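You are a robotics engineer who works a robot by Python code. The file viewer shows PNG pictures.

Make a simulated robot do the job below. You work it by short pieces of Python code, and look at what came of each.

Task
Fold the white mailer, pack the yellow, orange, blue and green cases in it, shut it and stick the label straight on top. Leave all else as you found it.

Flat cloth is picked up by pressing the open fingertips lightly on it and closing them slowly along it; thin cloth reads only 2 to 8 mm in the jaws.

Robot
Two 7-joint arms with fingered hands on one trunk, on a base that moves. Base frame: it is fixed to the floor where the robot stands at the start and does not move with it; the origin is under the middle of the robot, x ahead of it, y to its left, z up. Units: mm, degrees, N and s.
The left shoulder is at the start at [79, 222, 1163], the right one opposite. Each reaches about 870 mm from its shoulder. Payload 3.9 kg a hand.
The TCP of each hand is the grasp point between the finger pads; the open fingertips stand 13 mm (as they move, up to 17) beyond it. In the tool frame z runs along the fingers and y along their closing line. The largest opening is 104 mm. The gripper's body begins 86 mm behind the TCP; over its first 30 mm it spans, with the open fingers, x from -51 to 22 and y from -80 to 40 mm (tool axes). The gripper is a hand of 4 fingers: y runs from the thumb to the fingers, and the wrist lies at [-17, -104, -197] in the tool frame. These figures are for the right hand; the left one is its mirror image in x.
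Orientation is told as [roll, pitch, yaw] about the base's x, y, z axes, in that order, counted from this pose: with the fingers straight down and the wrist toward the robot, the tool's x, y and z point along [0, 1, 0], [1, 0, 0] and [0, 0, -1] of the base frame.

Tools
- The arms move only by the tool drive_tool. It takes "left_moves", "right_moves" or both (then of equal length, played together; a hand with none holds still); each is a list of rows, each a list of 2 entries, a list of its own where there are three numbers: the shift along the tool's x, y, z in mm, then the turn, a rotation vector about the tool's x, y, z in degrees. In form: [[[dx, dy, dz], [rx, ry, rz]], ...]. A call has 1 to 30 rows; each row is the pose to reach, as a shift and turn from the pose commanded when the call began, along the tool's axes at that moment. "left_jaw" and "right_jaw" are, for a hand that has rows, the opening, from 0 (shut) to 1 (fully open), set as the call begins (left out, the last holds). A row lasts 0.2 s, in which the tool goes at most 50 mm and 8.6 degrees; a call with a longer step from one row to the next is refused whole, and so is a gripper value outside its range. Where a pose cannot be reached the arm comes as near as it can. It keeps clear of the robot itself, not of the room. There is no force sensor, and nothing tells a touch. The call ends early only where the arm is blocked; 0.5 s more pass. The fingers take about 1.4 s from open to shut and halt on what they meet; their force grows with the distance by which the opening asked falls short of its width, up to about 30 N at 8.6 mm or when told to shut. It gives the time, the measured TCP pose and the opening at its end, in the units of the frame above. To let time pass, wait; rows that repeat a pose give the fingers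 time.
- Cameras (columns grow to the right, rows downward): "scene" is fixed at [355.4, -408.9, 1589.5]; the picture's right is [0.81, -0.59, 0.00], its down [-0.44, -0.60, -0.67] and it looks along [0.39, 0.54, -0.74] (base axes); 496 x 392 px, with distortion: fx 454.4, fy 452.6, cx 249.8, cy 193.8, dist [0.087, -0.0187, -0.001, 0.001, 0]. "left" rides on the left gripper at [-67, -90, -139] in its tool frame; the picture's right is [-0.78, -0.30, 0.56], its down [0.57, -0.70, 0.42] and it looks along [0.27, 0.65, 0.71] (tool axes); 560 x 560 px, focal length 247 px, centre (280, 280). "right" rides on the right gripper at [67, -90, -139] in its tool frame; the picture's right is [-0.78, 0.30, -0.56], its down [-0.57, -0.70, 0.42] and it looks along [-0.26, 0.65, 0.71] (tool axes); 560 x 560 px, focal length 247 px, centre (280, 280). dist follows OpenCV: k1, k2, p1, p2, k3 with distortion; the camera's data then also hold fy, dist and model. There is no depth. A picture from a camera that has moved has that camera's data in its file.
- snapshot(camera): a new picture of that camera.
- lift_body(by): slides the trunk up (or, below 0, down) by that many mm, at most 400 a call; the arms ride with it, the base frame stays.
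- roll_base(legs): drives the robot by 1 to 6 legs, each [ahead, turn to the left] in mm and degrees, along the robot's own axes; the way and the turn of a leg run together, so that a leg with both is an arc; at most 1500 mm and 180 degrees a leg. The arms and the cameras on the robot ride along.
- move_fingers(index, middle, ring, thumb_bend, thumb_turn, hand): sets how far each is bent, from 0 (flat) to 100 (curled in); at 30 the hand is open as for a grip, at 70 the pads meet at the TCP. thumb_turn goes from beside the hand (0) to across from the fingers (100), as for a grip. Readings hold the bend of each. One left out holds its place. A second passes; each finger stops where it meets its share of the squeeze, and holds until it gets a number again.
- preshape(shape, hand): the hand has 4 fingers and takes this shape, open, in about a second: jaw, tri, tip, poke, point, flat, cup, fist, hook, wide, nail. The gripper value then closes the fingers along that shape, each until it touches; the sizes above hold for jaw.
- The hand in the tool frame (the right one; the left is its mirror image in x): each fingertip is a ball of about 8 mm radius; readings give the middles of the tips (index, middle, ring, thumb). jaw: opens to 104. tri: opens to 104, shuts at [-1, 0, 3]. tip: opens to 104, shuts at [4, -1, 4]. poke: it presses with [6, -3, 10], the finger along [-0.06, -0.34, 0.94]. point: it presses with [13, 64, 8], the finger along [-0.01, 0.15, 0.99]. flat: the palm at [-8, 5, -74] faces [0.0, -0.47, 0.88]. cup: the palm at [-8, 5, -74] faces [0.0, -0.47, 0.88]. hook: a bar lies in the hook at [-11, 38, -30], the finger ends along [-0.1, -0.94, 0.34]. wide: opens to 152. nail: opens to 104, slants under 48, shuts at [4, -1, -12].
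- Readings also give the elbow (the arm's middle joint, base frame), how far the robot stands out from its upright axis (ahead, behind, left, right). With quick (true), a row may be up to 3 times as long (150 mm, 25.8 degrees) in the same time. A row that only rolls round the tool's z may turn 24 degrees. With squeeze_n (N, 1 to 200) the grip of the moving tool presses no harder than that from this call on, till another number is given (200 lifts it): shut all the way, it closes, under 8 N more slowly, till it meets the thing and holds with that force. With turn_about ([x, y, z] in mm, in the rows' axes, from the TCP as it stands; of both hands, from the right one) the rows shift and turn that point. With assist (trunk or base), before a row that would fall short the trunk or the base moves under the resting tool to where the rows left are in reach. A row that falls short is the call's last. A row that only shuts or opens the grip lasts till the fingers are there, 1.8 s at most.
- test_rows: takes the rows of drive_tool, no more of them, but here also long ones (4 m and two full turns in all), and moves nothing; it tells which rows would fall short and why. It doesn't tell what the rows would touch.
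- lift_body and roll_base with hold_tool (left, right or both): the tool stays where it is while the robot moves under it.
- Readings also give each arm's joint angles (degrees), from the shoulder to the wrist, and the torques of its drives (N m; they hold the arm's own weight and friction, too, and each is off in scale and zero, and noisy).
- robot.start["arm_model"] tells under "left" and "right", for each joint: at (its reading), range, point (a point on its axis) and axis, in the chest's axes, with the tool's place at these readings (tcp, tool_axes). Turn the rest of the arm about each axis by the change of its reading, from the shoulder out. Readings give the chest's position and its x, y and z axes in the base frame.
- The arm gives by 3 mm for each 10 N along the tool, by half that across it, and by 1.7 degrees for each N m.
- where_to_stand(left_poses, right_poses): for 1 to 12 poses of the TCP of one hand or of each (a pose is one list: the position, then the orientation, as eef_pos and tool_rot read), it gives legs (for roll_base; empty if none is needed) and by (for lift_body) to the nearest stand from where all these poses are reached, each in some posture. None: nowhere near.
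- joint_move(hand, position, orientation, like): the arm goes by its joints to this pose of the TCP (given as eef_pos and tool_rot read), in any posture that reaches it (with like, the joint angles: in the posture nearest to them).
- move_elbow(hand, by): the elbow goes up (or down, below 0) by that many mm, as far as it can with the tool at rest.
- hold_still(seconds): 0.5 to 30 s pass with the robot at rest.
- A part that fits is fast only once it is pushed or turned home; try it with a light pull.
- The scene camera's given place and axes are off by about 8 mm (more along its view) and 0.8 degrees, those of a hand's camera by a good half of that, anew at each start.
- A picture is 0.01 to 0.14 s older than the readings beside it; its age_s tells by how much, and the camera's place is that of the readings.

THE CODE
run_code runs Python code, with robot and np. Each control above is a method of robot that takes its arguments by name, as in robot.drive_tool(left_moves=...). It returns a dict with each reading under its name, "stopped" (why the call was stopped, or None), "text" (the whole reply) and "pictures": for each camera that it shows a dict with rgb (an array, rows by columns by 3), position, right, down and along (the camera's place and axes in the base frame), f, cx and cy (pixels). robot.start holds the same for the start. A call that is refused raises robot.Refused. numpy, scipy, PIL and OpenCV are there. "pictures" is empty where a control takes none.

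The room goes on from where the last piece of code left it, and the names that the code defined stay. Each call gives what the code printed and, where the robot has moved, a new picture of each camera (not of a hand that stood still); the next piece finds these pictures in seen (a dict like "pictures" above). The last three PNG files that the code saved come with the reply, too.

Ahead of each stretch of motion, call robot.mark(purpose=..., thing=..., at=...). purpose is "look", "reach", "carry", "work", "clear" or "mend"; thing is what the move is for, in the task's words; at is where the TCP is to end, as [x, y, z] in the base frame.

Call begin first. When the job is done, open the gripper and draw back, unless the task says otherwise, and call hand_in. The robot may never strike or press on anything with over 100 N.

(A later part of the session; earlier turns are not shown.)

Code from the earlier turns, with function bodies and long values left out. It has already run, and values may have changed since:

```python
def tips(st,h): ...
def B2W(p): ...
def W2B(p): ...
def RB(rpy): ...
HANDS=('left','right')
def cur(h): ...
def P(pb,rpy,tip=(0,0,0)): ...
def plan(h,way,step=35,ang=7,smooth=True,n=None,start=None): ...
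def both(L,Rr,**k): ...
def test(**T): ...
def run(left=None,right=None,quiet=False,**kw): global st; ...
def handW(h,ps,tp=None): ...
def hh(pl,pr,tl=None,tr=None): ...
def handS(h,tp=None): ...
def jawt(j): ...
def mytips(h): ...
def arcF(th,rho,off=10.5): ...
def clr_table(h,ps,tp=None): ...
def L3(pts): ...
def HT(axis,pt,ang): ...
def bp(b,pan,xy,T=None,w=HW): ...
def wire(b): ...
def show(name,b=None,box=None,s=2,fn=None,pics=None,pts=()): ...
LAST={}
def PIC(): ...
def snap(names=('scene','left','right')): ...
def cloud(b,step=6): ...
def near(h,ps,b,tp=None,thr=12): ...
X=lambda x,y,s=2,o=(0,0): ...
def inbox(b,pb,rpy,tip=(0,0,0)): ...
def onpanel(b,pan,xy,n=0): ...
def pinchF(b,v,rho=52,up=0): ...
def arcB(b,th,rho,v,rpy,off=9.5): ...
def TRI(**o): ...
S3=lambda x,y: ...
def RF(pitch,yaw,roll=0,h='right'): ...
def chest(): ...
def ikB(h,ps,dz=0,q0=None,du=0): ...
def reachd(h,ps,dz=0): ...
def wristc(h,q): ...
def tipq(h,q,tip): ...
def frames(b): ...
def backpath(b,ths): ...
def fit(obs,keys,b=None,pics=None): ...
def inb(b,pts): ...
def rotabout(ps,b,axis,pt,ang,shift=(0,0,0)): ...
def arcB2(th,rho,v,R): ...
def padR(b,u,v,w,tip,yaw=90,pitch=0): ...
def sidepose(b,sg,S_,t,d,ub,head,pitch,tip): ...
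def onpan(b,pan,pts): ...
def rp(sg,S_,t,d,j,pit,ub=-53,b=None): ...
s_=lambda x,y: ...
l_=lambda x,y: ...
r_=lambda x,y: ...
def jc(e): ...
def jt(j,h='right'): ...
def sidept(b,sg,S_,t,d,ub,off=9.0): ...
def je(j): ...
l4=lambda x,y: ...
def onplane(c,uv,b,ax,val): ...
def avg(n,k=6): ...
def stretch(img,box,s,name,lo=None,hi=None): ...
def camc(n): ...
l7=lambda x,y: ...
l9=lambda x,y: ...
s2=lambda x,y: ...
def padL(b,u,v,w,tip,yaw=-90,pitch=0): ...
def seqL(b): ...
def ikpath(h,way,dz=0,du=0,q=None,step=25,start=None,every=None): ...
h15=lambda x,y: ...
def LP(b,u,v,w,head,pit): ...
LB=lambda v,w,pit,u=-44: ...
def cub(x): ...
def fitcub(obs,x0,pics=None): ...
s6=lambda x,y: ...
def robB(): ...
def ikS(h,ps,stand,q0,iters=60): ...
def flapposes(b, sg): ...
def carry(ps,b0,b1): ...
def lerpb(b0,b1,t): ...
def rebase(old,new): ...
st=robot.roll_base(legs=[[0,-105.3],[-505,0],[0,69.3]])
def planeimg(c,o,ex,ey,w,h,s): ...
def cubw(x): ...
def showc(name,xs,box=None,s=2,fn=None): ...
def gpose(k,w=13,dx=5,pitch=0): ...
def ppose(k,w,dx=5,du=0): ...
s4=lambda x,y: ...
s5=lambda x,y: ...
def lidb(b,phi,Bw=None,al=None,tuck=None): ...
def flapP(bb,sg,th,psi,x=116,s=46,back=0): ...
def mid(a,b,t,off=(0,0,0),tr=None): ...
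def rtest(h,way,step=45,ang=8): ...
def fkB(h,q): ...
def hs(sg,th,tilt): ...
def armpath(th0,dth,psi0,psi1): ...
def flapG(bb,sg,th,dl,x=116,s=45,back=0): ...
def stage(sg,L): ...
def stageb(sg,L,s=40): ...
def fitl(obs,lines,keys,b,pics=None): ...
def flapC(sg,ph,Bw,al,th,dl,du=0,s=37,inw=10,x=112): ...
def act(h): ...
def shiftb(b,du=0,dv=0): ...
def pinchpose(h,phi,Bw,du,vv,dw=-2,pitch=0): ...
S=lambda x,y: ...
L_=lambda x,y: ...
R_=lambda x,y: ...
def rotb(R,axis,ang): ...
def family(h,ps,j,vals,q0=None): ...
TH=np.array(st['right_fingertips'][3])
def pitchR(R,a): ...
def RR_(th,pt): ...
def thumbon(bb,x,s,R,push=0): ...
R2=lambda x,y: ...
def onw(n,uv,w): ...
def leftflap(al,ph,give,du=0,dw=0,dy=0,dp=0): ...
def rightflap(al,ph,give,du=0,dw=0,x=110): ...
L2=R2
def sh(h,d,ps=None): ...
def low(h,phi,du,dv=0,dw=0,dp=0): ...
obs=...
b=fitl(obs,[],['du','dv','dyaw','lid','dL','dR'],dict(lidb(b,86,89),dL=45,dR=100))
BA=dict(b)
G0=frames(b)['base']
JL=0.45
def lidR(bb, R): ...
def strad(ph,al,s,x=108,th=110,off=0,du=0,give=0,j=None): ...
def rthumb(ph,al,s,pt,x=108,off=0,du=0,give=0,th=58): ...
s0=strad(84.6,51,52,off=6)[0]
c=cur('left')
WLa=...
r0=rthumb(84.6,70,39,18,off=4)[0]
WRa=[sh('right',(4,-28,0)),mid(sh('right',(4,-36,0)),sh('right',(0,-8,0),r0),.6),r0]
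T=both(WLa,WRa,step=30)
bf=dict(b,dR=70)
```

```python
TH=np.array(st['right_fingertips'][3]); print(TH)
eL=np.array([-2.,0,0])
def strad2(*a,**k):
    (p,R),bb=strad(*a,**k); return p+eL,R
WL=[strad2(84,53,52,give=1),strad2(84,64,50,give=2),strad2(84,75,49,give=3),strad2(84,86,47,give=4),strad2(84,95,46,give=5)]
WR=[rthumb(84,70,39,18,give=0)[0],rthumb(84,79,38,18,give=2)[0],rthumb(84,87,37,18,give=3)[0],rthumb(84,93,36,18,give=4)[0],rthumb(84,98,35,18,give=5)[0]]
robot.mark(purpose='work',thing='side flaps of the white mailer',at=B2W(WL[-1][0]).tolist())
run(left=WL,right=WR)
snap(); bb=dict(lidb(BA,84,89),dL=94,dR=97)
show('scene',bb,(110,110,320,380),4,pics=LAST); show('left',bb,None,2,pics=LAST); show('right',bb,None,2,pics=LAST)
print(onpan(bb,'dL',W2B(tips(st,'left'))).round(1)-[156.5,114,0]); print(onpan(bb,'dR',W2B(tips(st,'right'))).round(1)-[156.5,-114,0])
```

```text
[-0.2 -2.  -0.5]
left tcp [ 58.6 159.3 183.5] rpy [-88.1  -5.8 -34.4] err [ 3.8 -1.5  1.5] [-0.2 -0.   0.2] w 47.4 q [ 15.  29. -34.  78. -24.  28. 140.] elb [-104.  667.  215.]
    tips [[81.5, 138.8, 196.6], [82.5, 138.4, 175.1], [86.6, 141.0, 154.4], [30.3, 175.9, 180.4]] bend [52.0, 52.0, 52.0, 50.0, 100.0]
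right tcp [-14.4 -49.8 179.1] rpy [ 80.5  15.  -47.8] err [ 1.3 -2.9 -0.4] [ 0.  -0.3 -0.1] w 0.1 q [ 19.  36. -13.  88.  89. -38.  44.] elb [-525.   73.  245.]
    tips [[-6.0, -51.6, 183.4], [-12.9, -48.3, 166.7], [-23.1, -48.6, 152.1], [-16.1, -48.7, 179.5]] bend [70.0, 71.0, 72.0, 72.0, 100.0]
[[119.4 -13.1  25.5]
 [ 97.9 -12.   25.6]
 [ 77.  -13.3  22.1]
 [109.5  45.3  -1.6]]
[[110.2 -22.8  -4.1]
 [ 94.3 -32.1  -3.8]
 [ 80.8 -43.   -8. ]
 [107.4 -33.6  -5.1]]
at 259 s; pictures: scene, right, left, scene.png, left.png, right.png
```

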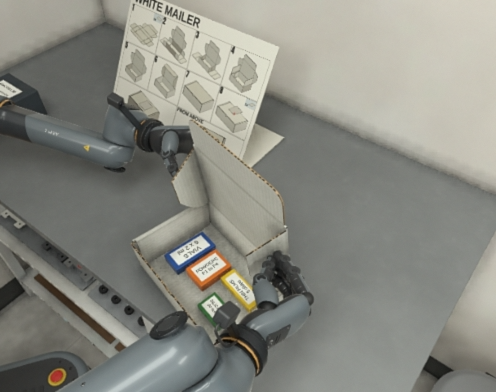

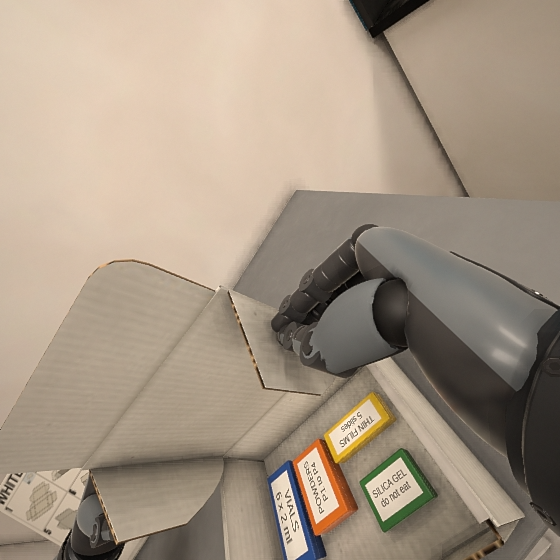

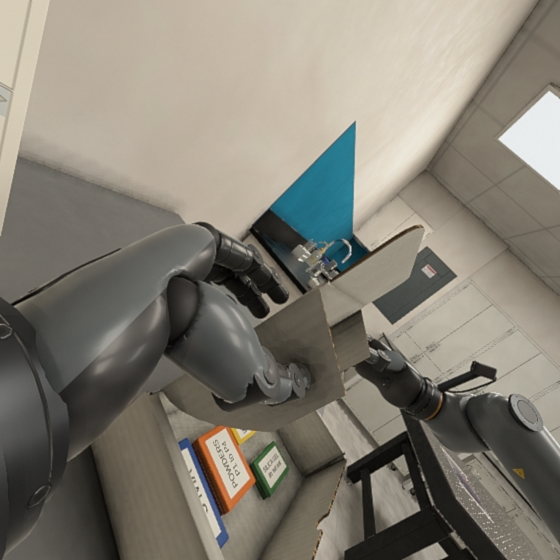

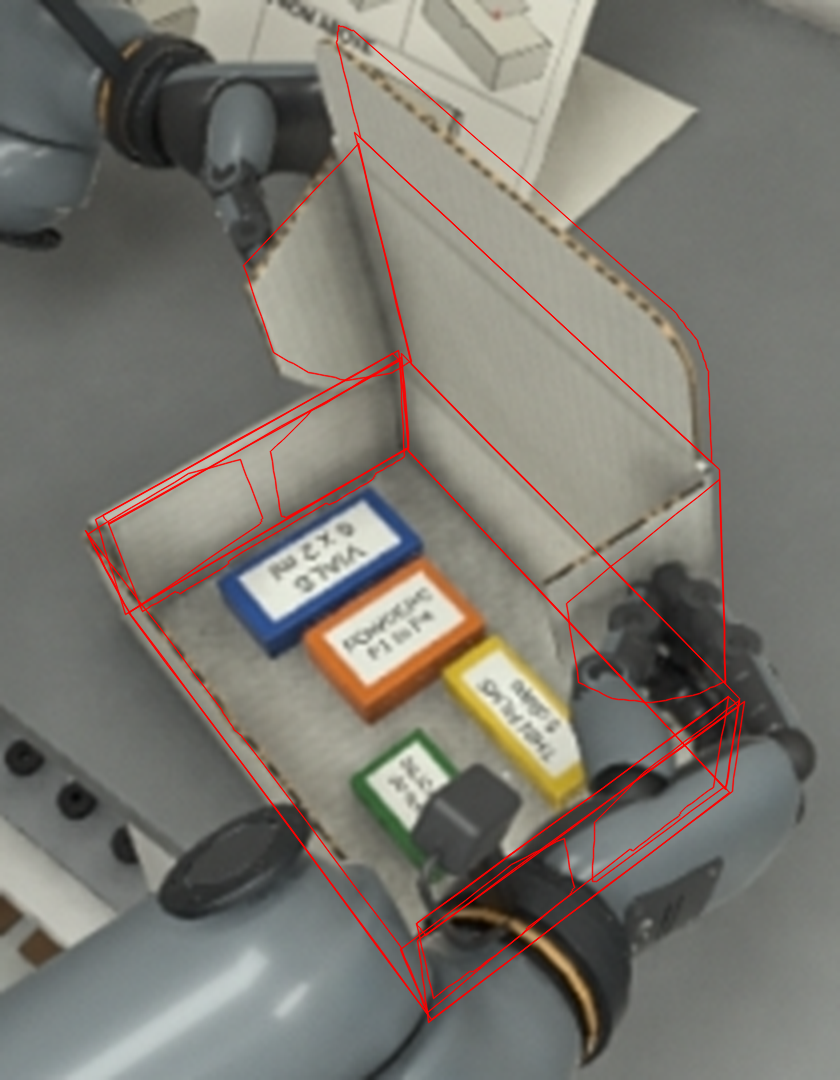

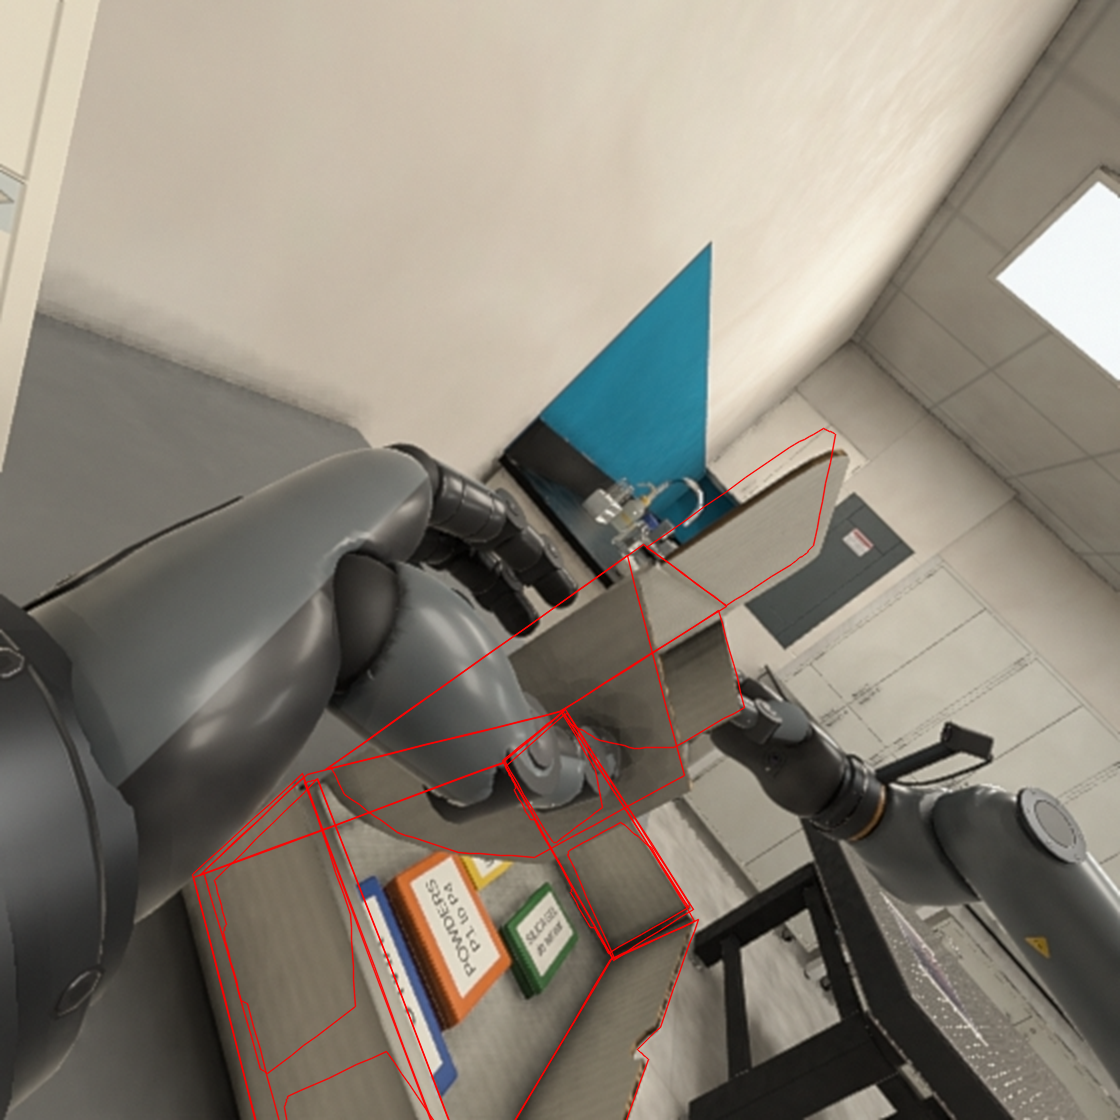

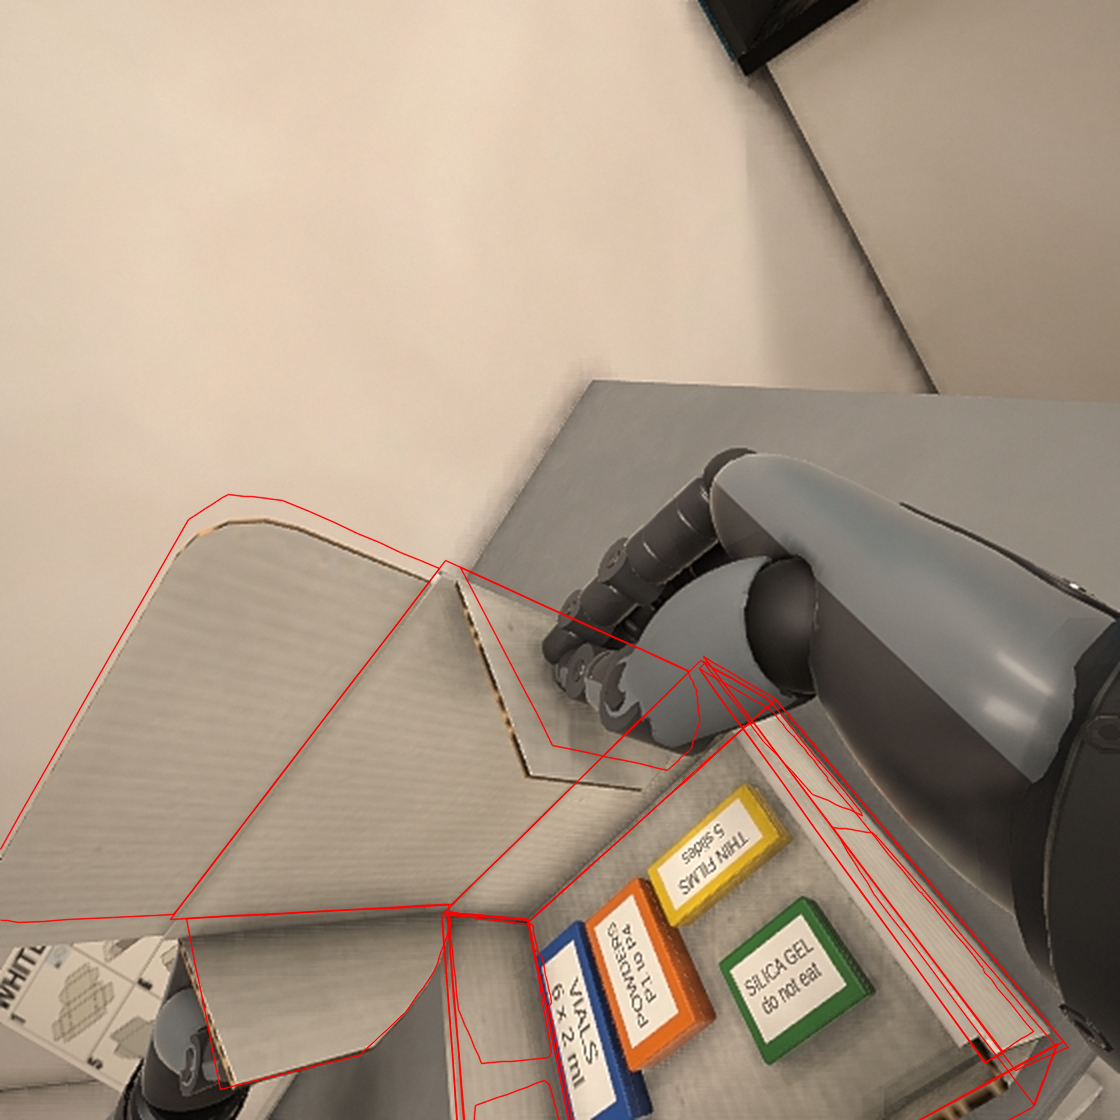

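```python
phs=[80,74,68,62,56,50,45]
WL=[strad2(ph,95,46,give=5-i*.5,du=i*.5) for i,ph in enumerate(phs)]
WR=[rthumb(ph,97,35,18-(84-ph)*.65,give=4-i*.5,du=i*.5)[0] for i,ph in enumerate(phs)]
bb=dict(lidb(BA,45,89),dL=95,dR=97)
print(near('right',WR[-1],bb,mytips('right'),20),clr_table('right',WR[-1]),near('left',WL[-1],bb,mytips('left'),20),clr_table('left',WL[-1]))
test(left=WL,right=WR)
robot.mark(purpose='work',thing='lid of the white mailer',at=B2W(WL[-1][0]).tolist())
run(left=WL,right=WR)
snap()
show('scene',bb,(110,110,320,380),4,pics=LAST); show('left',bb,None,2,pics=LAST); show('right',bb,None,2,pics=LAST)
print(onpan(bb,'dL',W2B(tips(st,'left'))).round(1)-[156.5,114,0]); print(onpan(bb,'dR',W2B(tips(st,'right'))).round(1)-[156.5,-114,0])
```

```text
{'idx-lid': 14, 'ring-SR': 13, 'ring-rR': 14, 'ring-iR': 14, 'mid-dR': -1, 'ring-dR': 3, 'thumb-dR': -1, 'idx-dR': -2} (68.8, 'palm') {'mid-lid': 3, 'ring-lid': 4, 'idx-lid': 5, 'mid-dL': 14, 'ring-dL': 12, 'thumb-dL': -2, 'idx-dL': 14} (48.8, 'wrist')
every row is in reach
left fingertips at the last pose, as now bent (base frame): [[569.0, 74.0, 1020.0], [583.0, 75.0, 1005.0], [599.0, 79.0, 991.0], [533.0, 97.0, 971.0]]
right fingertips at the last pose, as now bent (base frame): [[555.0, -138.0, 986.0], [556.0, -137.0, 968.0], [553.0, -139.0, 949.0], [548.0, -138.0, 977.0]]
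left tcp [  3.2 177.4 142.6] rpy [-71.3 -41.7 -41.4] err [ 3.2 -0.7  1.2] [-0.1  0.   0.2] w 47.9 q [  6.  18. -26.  75. -32.  43.  96.] elb [-168.  654.  182.]
    tips [[11.5, 160.1, 169.7], [26.1, 156.8, 153.8], [42.1, 156.5, 139.8], [-16.2, 191.1, 120.0]] bend [51.0, 52.0, 52.0, 52.0, 100.0]
right tcp [-66.3 -40.1 125.4] rpy [ 94.2  -6.5 -46.8] err [ 0.5 -1.6 -2.3] [-0.  -0.4 -0.1] w 0.1 q [ 13.  18.  10.  69. 117. -56. -13.] elb [-504.  144.  199.]
    tips [[-62.0, -40.0, 132.9], [-61.1, -39.9, 115.4], [-63.0, -42.0, 97.2], [-67.4, -39.3, 125.0]] bend [70.0, 71.0, 72.0, 72.0, 100.0]
[[116.1 -14.   22.9]
 [ 94.3 -13.5  22.3]
 [ 73.4 -14.9  18.8]
 [105.5  43.3  -5.3]]
[[104.9 -24.1  -7.1]
 [ 91.9 -35.8  -8.2]
 [ 80.  -49.1 -12.4]
 [103.1 -33.3  -8.9]]
at 261 s; pictures: scene, right, left, scene.png, left.png, right.png
```

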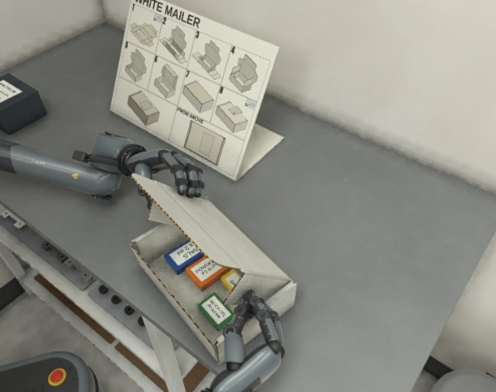

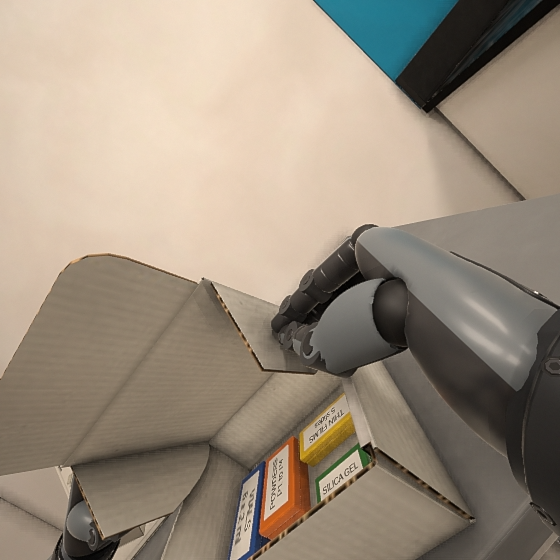

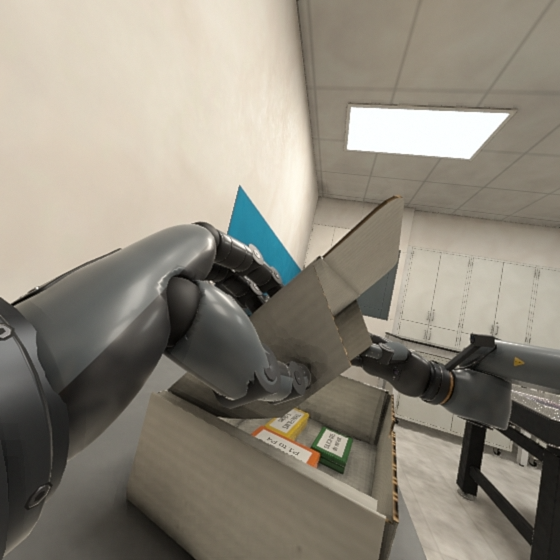

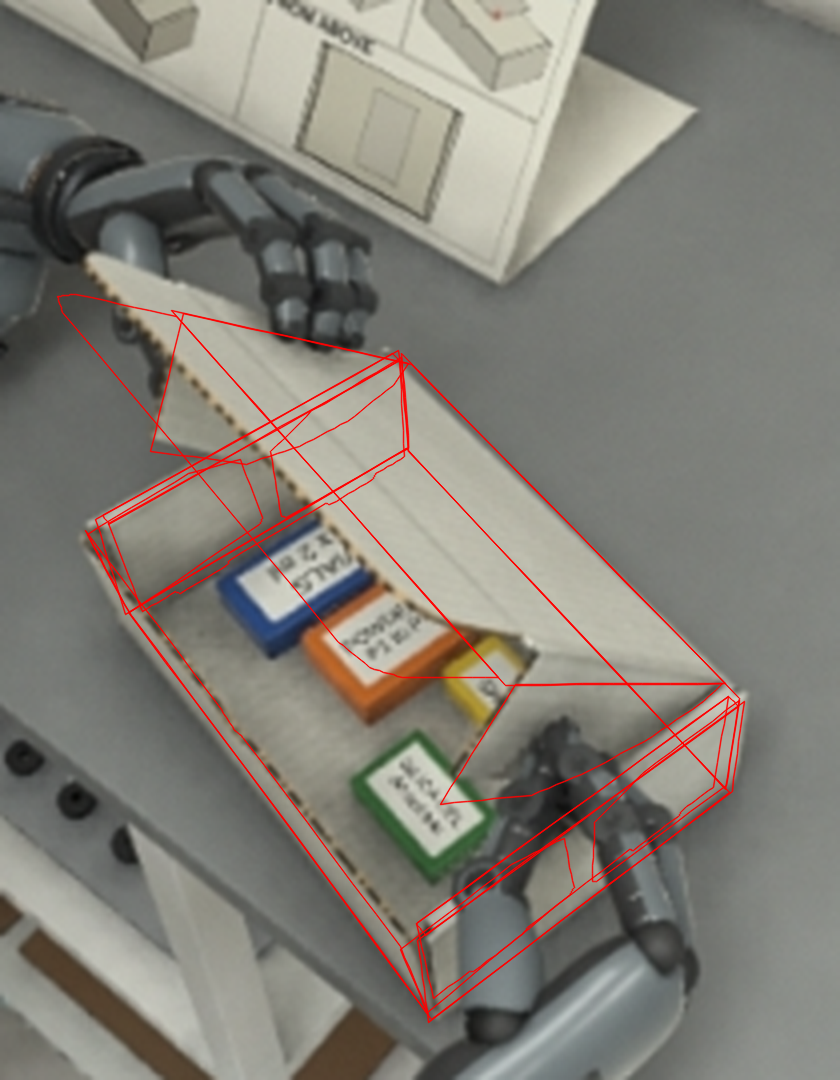

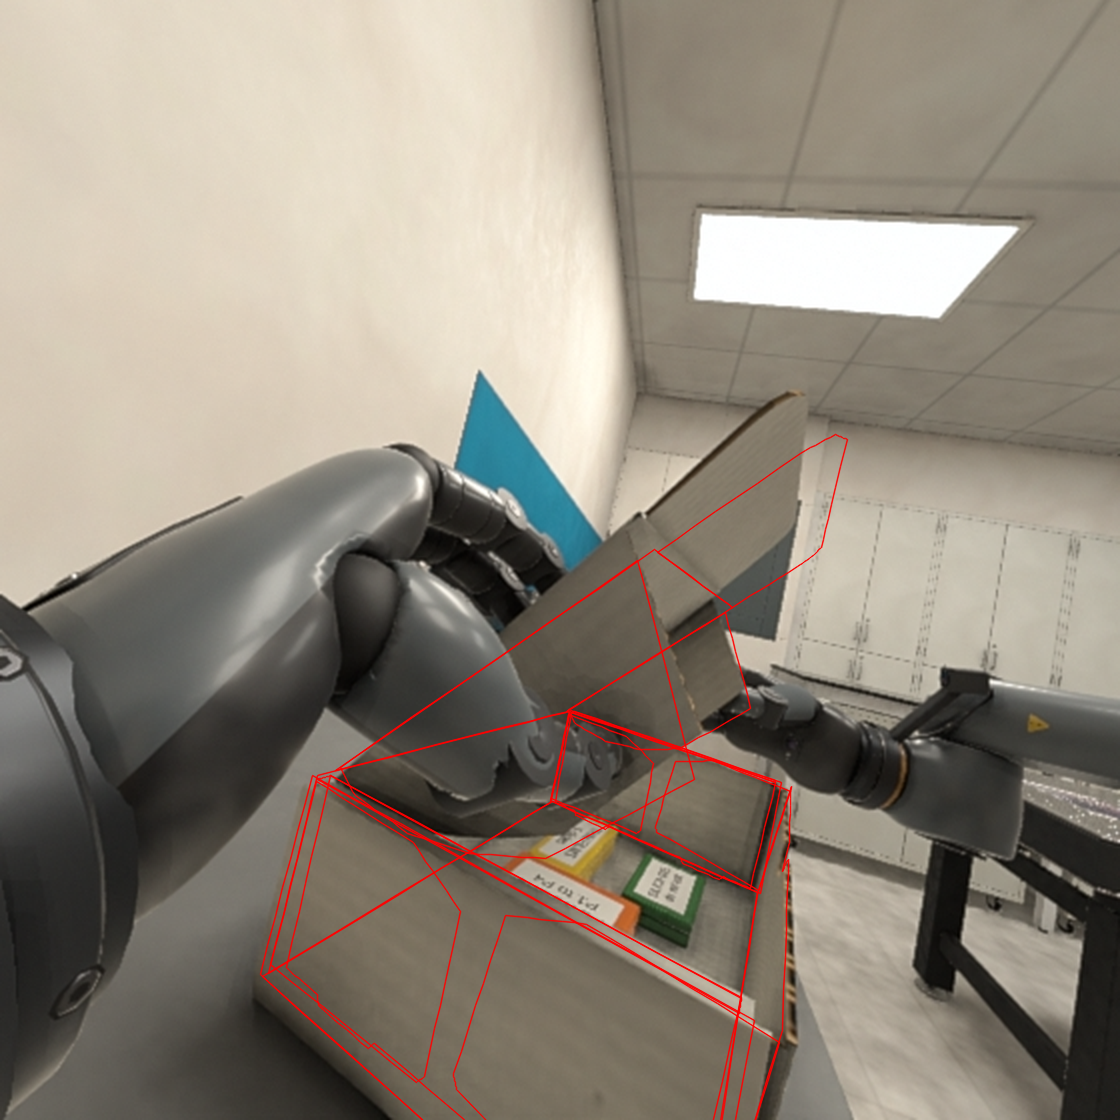

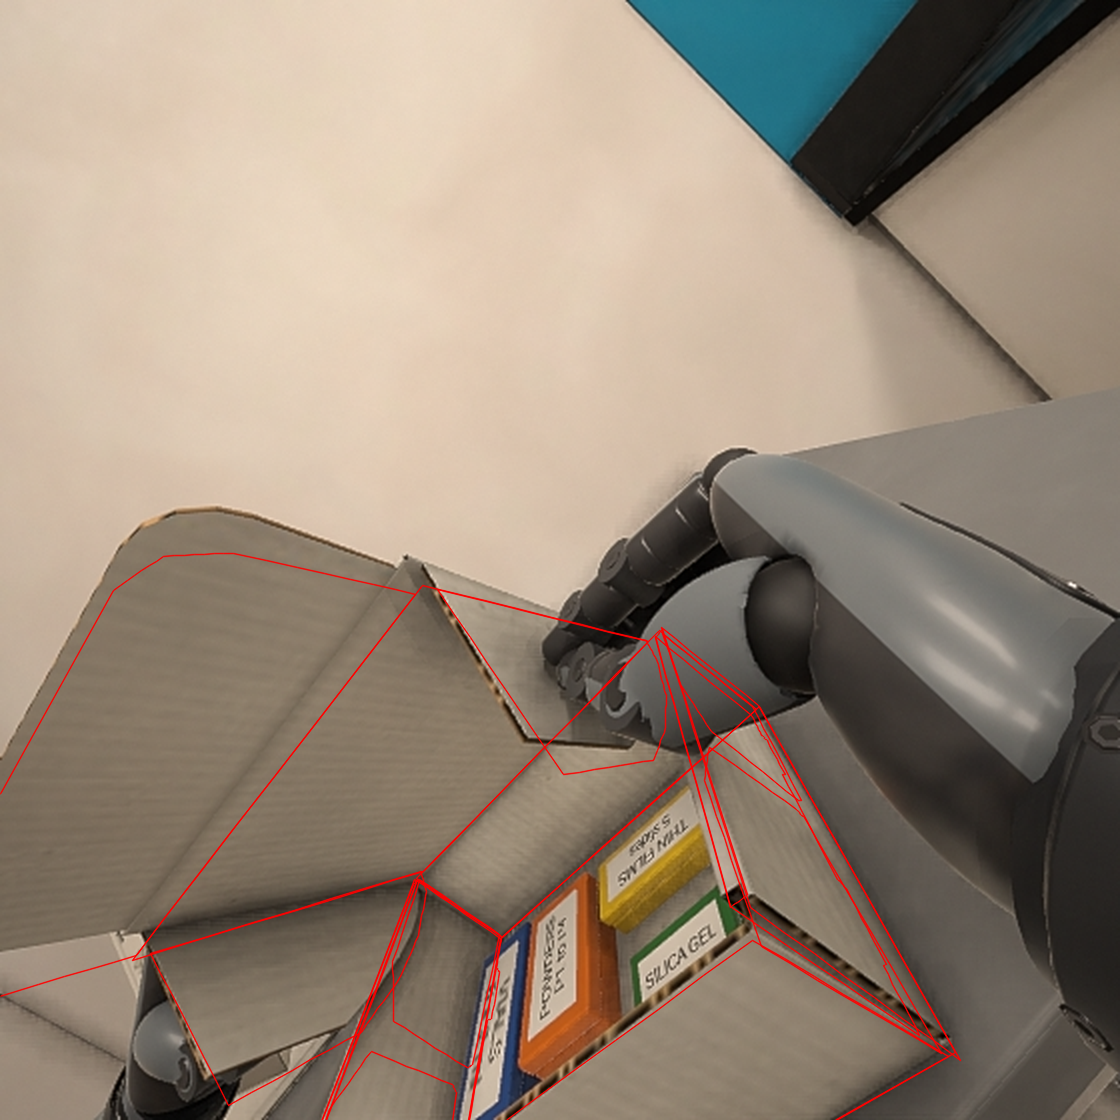

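```python
avg('scene',5)
obs=[('scene','lid',(315,114),S(180,283)),('scene','lid',(315,-114),S(528,640)),('scene','SL',(-82.5,201),S(84,528)),('scene','SR',(82.5,-201),S(746,697)),('scene','SR',(-82.5,-201),S(424,930)),('scene','dL',(286,180),S(157,425)),
('right','lid',(315,-114),R2(407,558)),('right','lid',(315,114),R2(135,933)),('right','dR',(286,-180),R2(526,741)),('right','base',(80,118),R2(498,935)),('right','SR',(-82.5,-125.2),R2(950,1040)),('right','SR',(-82.5,-201),R2(755,897)),('right','dL',(286,180),R2(210,1078)),
('left','lid',(315,114),L2(643,515)),('left','SL',(82.5,125.2),L2(253,985)),('left','SL',(82.5,201),L2(305,783)),('left','lid',(315,-114),L2(722,593))]
b=fitl(obs,[],['du','dv','dyaw','B','lid','dL','dR'],dict(lidb(BA,49,89),dL=95,dR=97))
show('scene',b,(110,110,320,380),4,pics=LAST); show('left',b,(100,170,460,560),3,pics=LAST); show('right',b,(0,230,500,560),2.4,pics=LAST)
print(onpan(b,'lid',W2B(tips(st,'left'))).round(1)-[156.5,0,0])
```

```text
{'du': -22.2, 'dv': 74.5, 'dyaw': -13.1, 'B': 89.9, 'lid': 39.9, 'dL': 99.8, 'dR': 98.6} phi 50.2 res [0.3 1.8 2.  2.1 1.1 2.9 0.6 5.2 0.  3.1 1.7 4.9 0.7 2.6 0.6 2.2 2.8]
[[115.1  90.9  -6.9]
 [ 93.3  91.1  -8.3]
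 [ 72.6  94.4 -11.4]
 [ 98.7 114.9  51.1]]
at 261 s; pictures: scene.png, left.png, right.png
```

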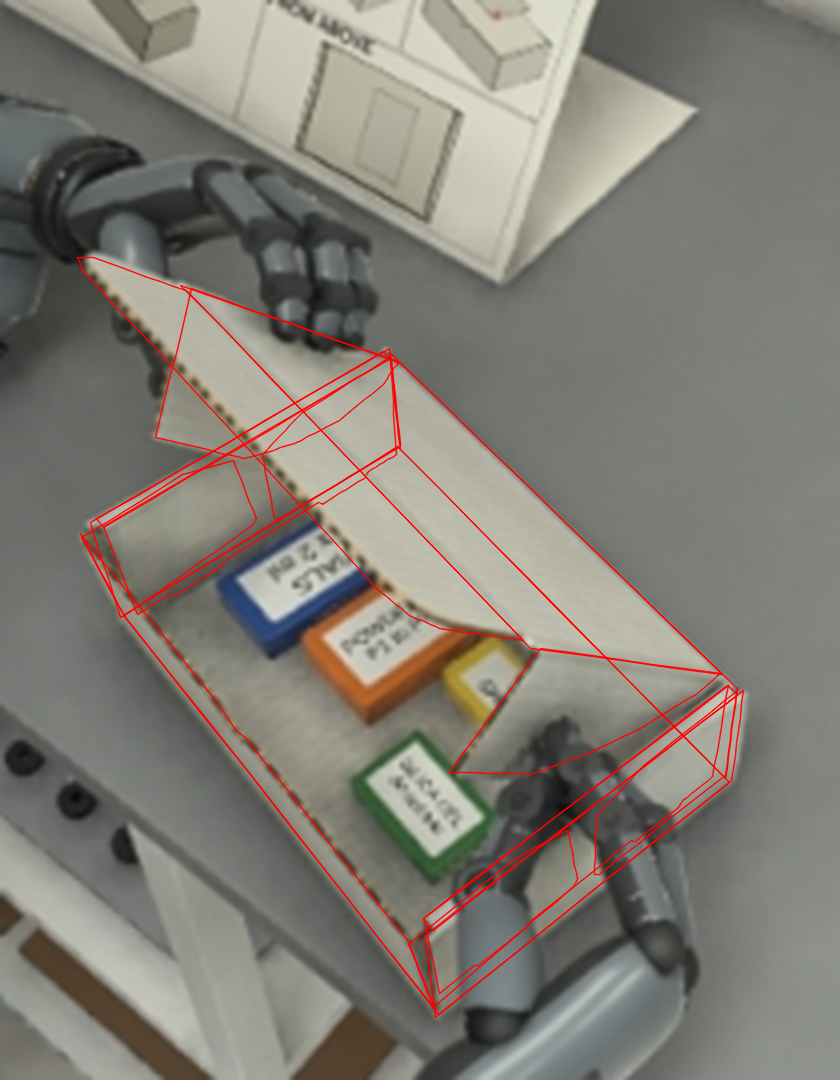

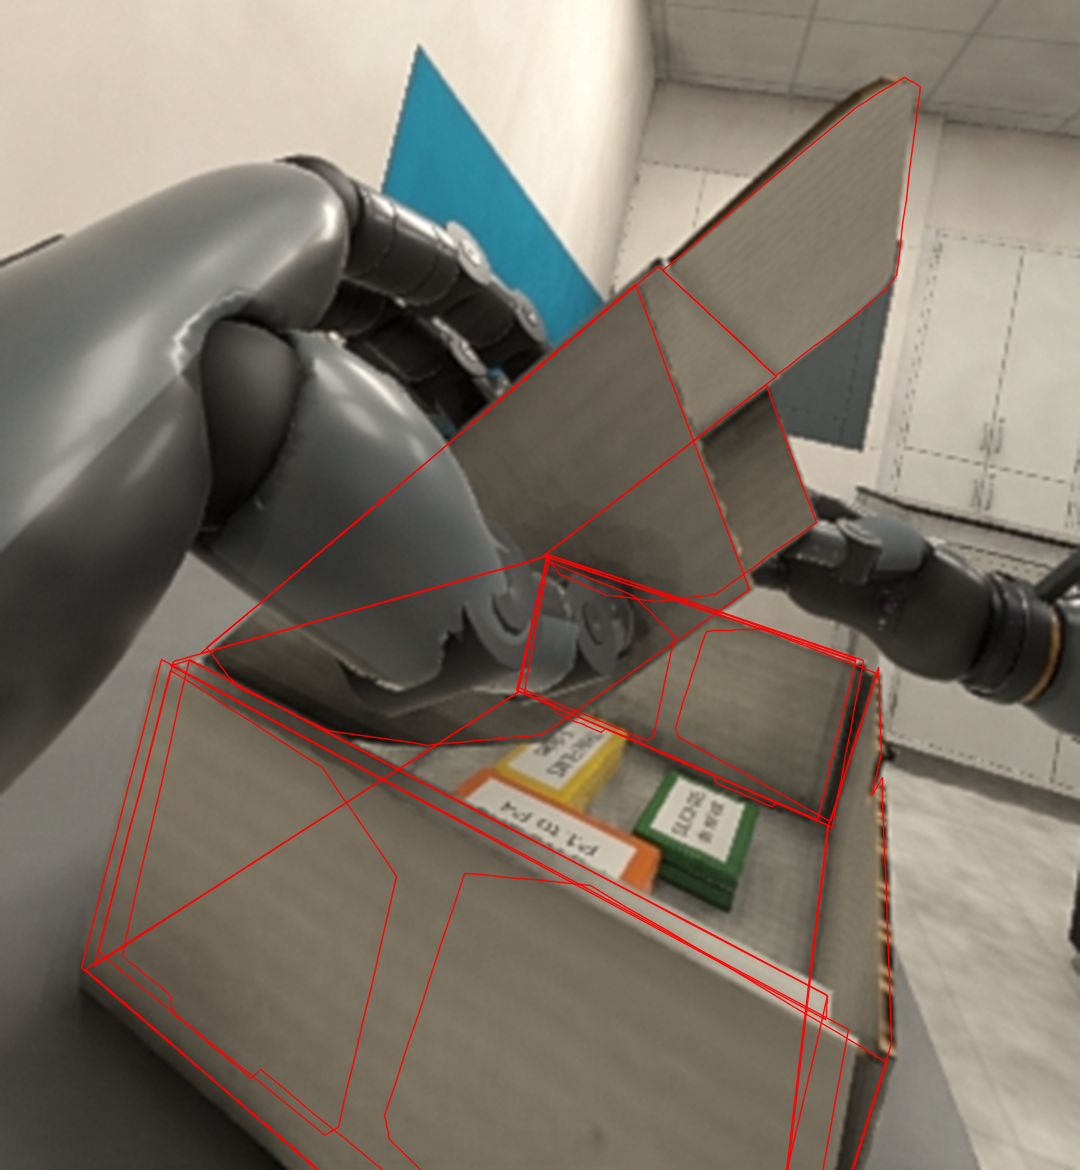

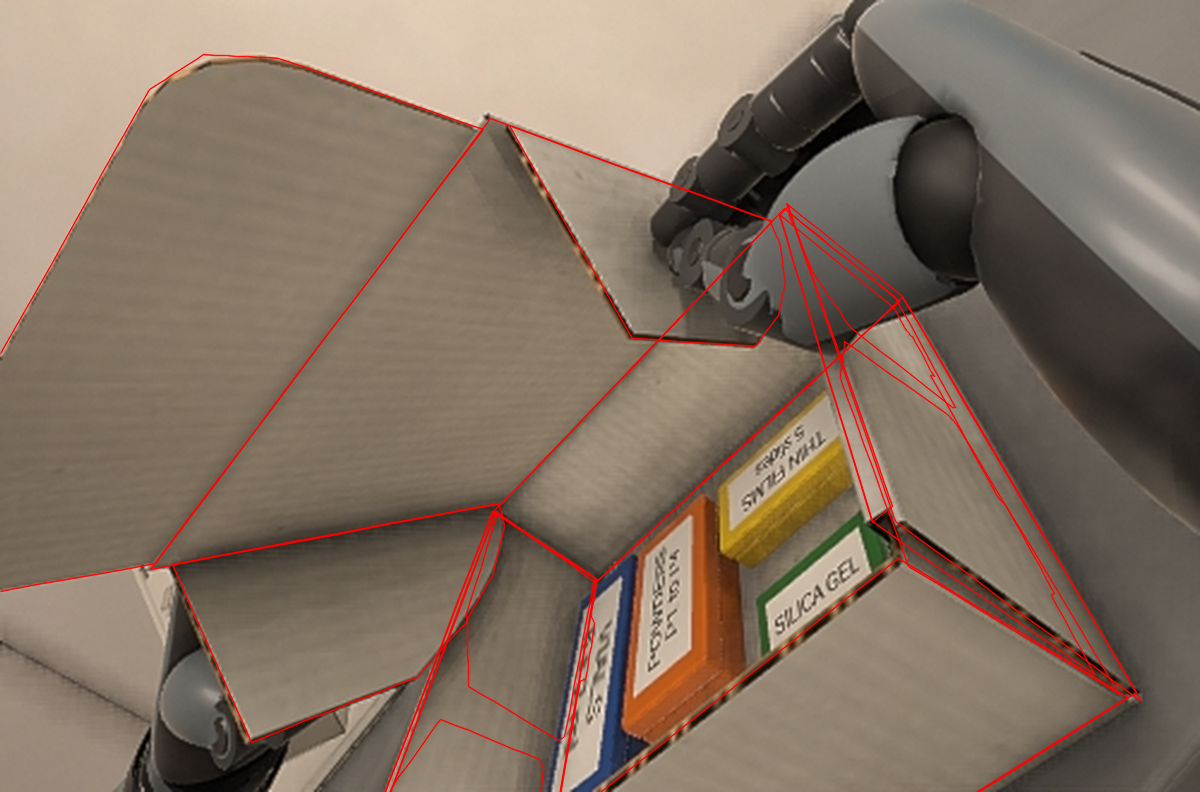

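```python
BA=dict(b); BOX=dict(b); G0=frames(b)['base']; JR=0.8; THo=jt(JR)[3]
def tuckpose(ph,be,s,pt,off=0,Bw=90,v=0,d=(0,0,0),base=None):
    bb=lidb(base or BA,ph,Bw,87,be); T=frames(bb); p=bp(bb,'tuck',(315+s,v))-T['tuck'][:3,2]*(9.5+off)+T['base'][:3,:3]@np.array(d,float)
    return P(p,T['base'][:3,:3]@RB([0,pt,0]),THo),bb
SEQ=[(50.2,0,57,-8),(46,8,56,-12),(38,14,55,-18),(28,18,54,-25),(18,20,53,-32),(10,24,52,-38),(7,36,51,-40),(7,50,49,-40),(9,62,48,-40),(13,73,47,-40),(18,83,46,-40),(22,88,46,-40),(26,93,46,-40),(28.5,98,45,-40),(28,103,45,-40),(25,101,45,-40),(21.5,98,45,-40)]
WT=[]
for a in SEQ:
    ps,bb=tuckpose(*a); WT.append(ps); print(a,'thumb',inb(b,ps[0]+ps[1]@THo).round(),'tip',inb(b,bp(bb,'tuck',(383,0))).round(),near('right',ps,bb,jt(JR),14),clr_table('right',ps))
t0=tuckpose(50.2,0,57,-8,off=4)[0]; c=cur('right')
WRa=[(inbox(b,(-45,-168,140),[0,0,0])[0],mid(c,t0,.1)[1]),(inbox(b,(-45,-178,235),[0,0,0])[0],mid(c,t0,.5)[1]),(inbox(b,(-15,-85,290),[0,0,0])[0],mid(c,t0,.9)[1]),sh('right',(8,0,18),t0),t0]
tr=plan('right',WRa,step=35)
for i,ps in enumerate(tr): print(inb(b,ps[0]).round(),near('right',ps,b,jt(min(JR,.15*(i+2))),14),hh(act('left'),ps,mytips('left'),jt(JR))[0])
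print(ikpath('right',WRa+WT[2::3]))
rtest('right',WRa+WT)
```

```text
(50.2, 0, 57, -8) thumb [[-50.  -0. 248.]] tip [[-64.  -0. 250.]] {'thumb-tuck': 1} (238.8, 'thumb')
(46, 8, 56, -12) thumb [[-68.  -0. 232.]] tip [[-83.   0. 232.]] {'thumb-tuck': 1} (222.4, 'thumb')
(38, 14, 55, -18) thumb [[-90.  -0. 205.]] tip [[-106.   -0.  201.]] {'thumb-tuck': 1} (194.0, 'thumb')
(28, 18, 54, -25) thumb [[-111.   -0.  169.]] tip [[-126.    0.  162.]] {'thumb-tuck': 1} (157.3, 'thumb')
(18, 20, 53, -32) thumb [[-123.    0.  133.]] tip [[-138.    0.  123.]] {'thumb-tuck': 1} (120.0, 'thumb')
(10, 24, 52, -38) thumb [[-128.   -0.  100.]] tip [[-141.    0.   87.]] {'thumb-tuck': 1} (87.3, 'thumb')
(7, 36, 51, -40) thumb [[-125.   -0.   79.]] tip [[-136.    0.   62.]] {'thumb-tuck': 1} (65.6, 'thumb')
(7, 50, 49, -40) thumb [[-118.    0.   69.]] tip [[-126.    0.   49.]] {'thumb-tuck': 1} (54.9, 'thumb')
(9, 62, 48, -40) thumb [[-112.   -0.   68.]] tip [[-116.    0.   47.]] {'thumb-tuck': 1} (54.1, 'thumb')
(13, 73, 47, -40) thumb [[-105.   -0.   76.]] tip [[-107.   -0.   53.]] {'thumb-F': 9, 'thumb-tuck': 1} (61.7, 'thumb')
(18, 83, 46, -40) thumb [[-98.  -0.  88.]] tip [[-98.   0.  64.]] {'thumb-F': 9, 'thumb-tuck': 1} (73.3, 'thumb')
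(22, 88, 46, -40) thumb [[-93.  -0.  97.]] tip [[-93.   0.  73.]] {'thumb-tuck': 1} (83.2, 'thumb')
(26, 93, 46, -40) thumb [[-88.   0. 107.]] tip [[-88.   0.  83.]] {'thumb-tuck': 1} (92.8, 'thumb')
(28.5, 98, 45, -40) thumb [[-83.  -0. 113.]] tip [[-82.   0.  88.]] {'thumb-tuck': 1} (98.8, 'thumb')
(28, 103, 45, -40) thumb [[-80.  -0. 110.]] tip [[-76.  -0.  85.]] {'thumb-tuck': 1} (95.4, 'thumb')
(25, 101, 45, -40) thumb [[-83.   0. 102.]] tip [[-79.   0.  77.]] {'thumb-tuck': 1} (87.6, 'thumb')
(21.5, 98, 45, -40) thumb [[-86.   0.  93.]] tip [[-82.   0.  68.]] {'thumb-F': 11, 'thumb-tuck': 1} (78.6, 'thumb')
[[ -27. -135.  129.]] {'thumb-dR': 7} 202.6
[[ -43. -164.  136.]] {} 235.0
[[ -45. -170.  147.]] {} 242.5
[[ -45. -173.  163.]] {} 245.7
[[ -45. -175.  183.]] {} 249.3
[[ -45. -177.  204.]] {} 253.9
[[ -45. -178.  223.]] {} 259.2
[[ -45. -178.  238.]] {} 263.9
[[ -42. -170.  251.]] {} 261.3
[[ -37. -154.  265.]] {} 250.8
[[ -30. -133.  277.]] {} 234.5
[[ -23. -111.  285.]] {} 216.9
[[-16. -90. 290.]] {} 199.5
[[ -7. -61. 289.]] {} 175.8
[[  3. -28. 286.]] {} 151.1
[[ 10.   0. 274.]] {} 123.2
[[  2.  -0. 259.]] {'thumb-tuck': 5} 111.2
[([13, 20, 17, 73, 105, -63, -9], 0, [-511, 134, 205]), ([15, 35, 7, 99, 81, -62, 7], 0, [-547, 80, 243]), ([30, 48, -20, 116, 51, -70, 27], 0, [-517, 22, 308]), ([43, 46, -40, 117, 39, -73, 39], 0, [-463, 16, 330]), ([40, 47, -41, 118, 37, -71, 40], 0, [-475, 16, 326]), ([22, 52, -40, 129, 19, -58, 45], 0, [-556, 35, 294]), ([-11, 38, -33, 118, -27, -19, 54], 0, [-654, 163, 222]), ([-12, 29, -31, 110, -33, -11, 53], 0, [-636, 194, 201]), ([-6, 34, -34, 112, -29, -17, 55], 0, [-624, 162, 209]), ([-2, 35, -35, 112, -27, -20, 55], 0, [-612, 146, 212])]
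21 every row is in reach
at 261 s; pictures: scene
```

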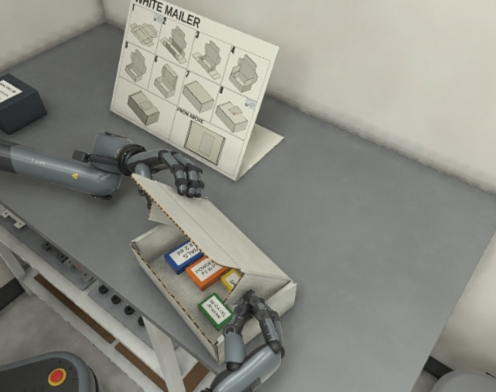

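```python
WRa=[(inbox(b,(-42,-160,140),[0,0,0])[0],mid(c,t0,.1)[1]),(inbox(b,(-42,-168,235),[0,0,0])[0],mid(c,t0,.5)[1]),(inbox(b,(-12,-80,286),[0,0,0])[0],mid(c,t0,.9)[1]),sh('right',(8,0,16),t0),t0]
tr=plan('right',WRa,step=40,ang=8)
print([near('right',ps,b,jt(min(JR,.15*(i+2))),12) for i,ps in enumerate(tr)])
robot.mark(purpose='reach',thing='tuck flap of the white mailer',at=B2W(t0[0]).tolist())
run(right=tr,right_jaw=JR,squeeze_n=25)
snap(); bb=dict(b,dR=86)
show('scene',bb,(110,110,320,380),4,pics=LAST); show('left',bb,(100,100,560,560),2.4,pics=LAST); show('right',bb,None,2,pics=LAST)
print(onpan(bb,'tuck',W2B(tips(st,'right'))).round(1)-[315,0,0])
```

```text
[{'thumb-dR': 8}, {}, {}, {}, {}, {}, {}, {}, {}, {}, {'thumb-tuck': 12}, {}, {}, {}, {'thumb-tuck': 5}]
right tcp [-20.4  72.3 255.4] rpy [  0.1  -8.1 -13.1] err [-0.5 -1.7 -3.3] [ 0.1 -0.1  0. ] w 85.5 q [ 40.  46. -40. 118.  37. -72.  40.] elb [-478.   18.  319.]
    tips [[30.3, 71.9, 258.2], [26.4, 50.3, 257.9], [19.1, 28.4, 262.7], [-67.8, 83.4, 245.0]] bend [38.0, 38.0, 38.0, 37.0, 98.0]
[[  0.    9.4 -93.1]
 [ -0.9 -12.5 -93.8]
 [  4.2 -35.5 -95.2]
 [ 52.8  -1.8  -9.2]]
at 264 s; pictures: scene, right, scene.png, left.png, right.png
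```

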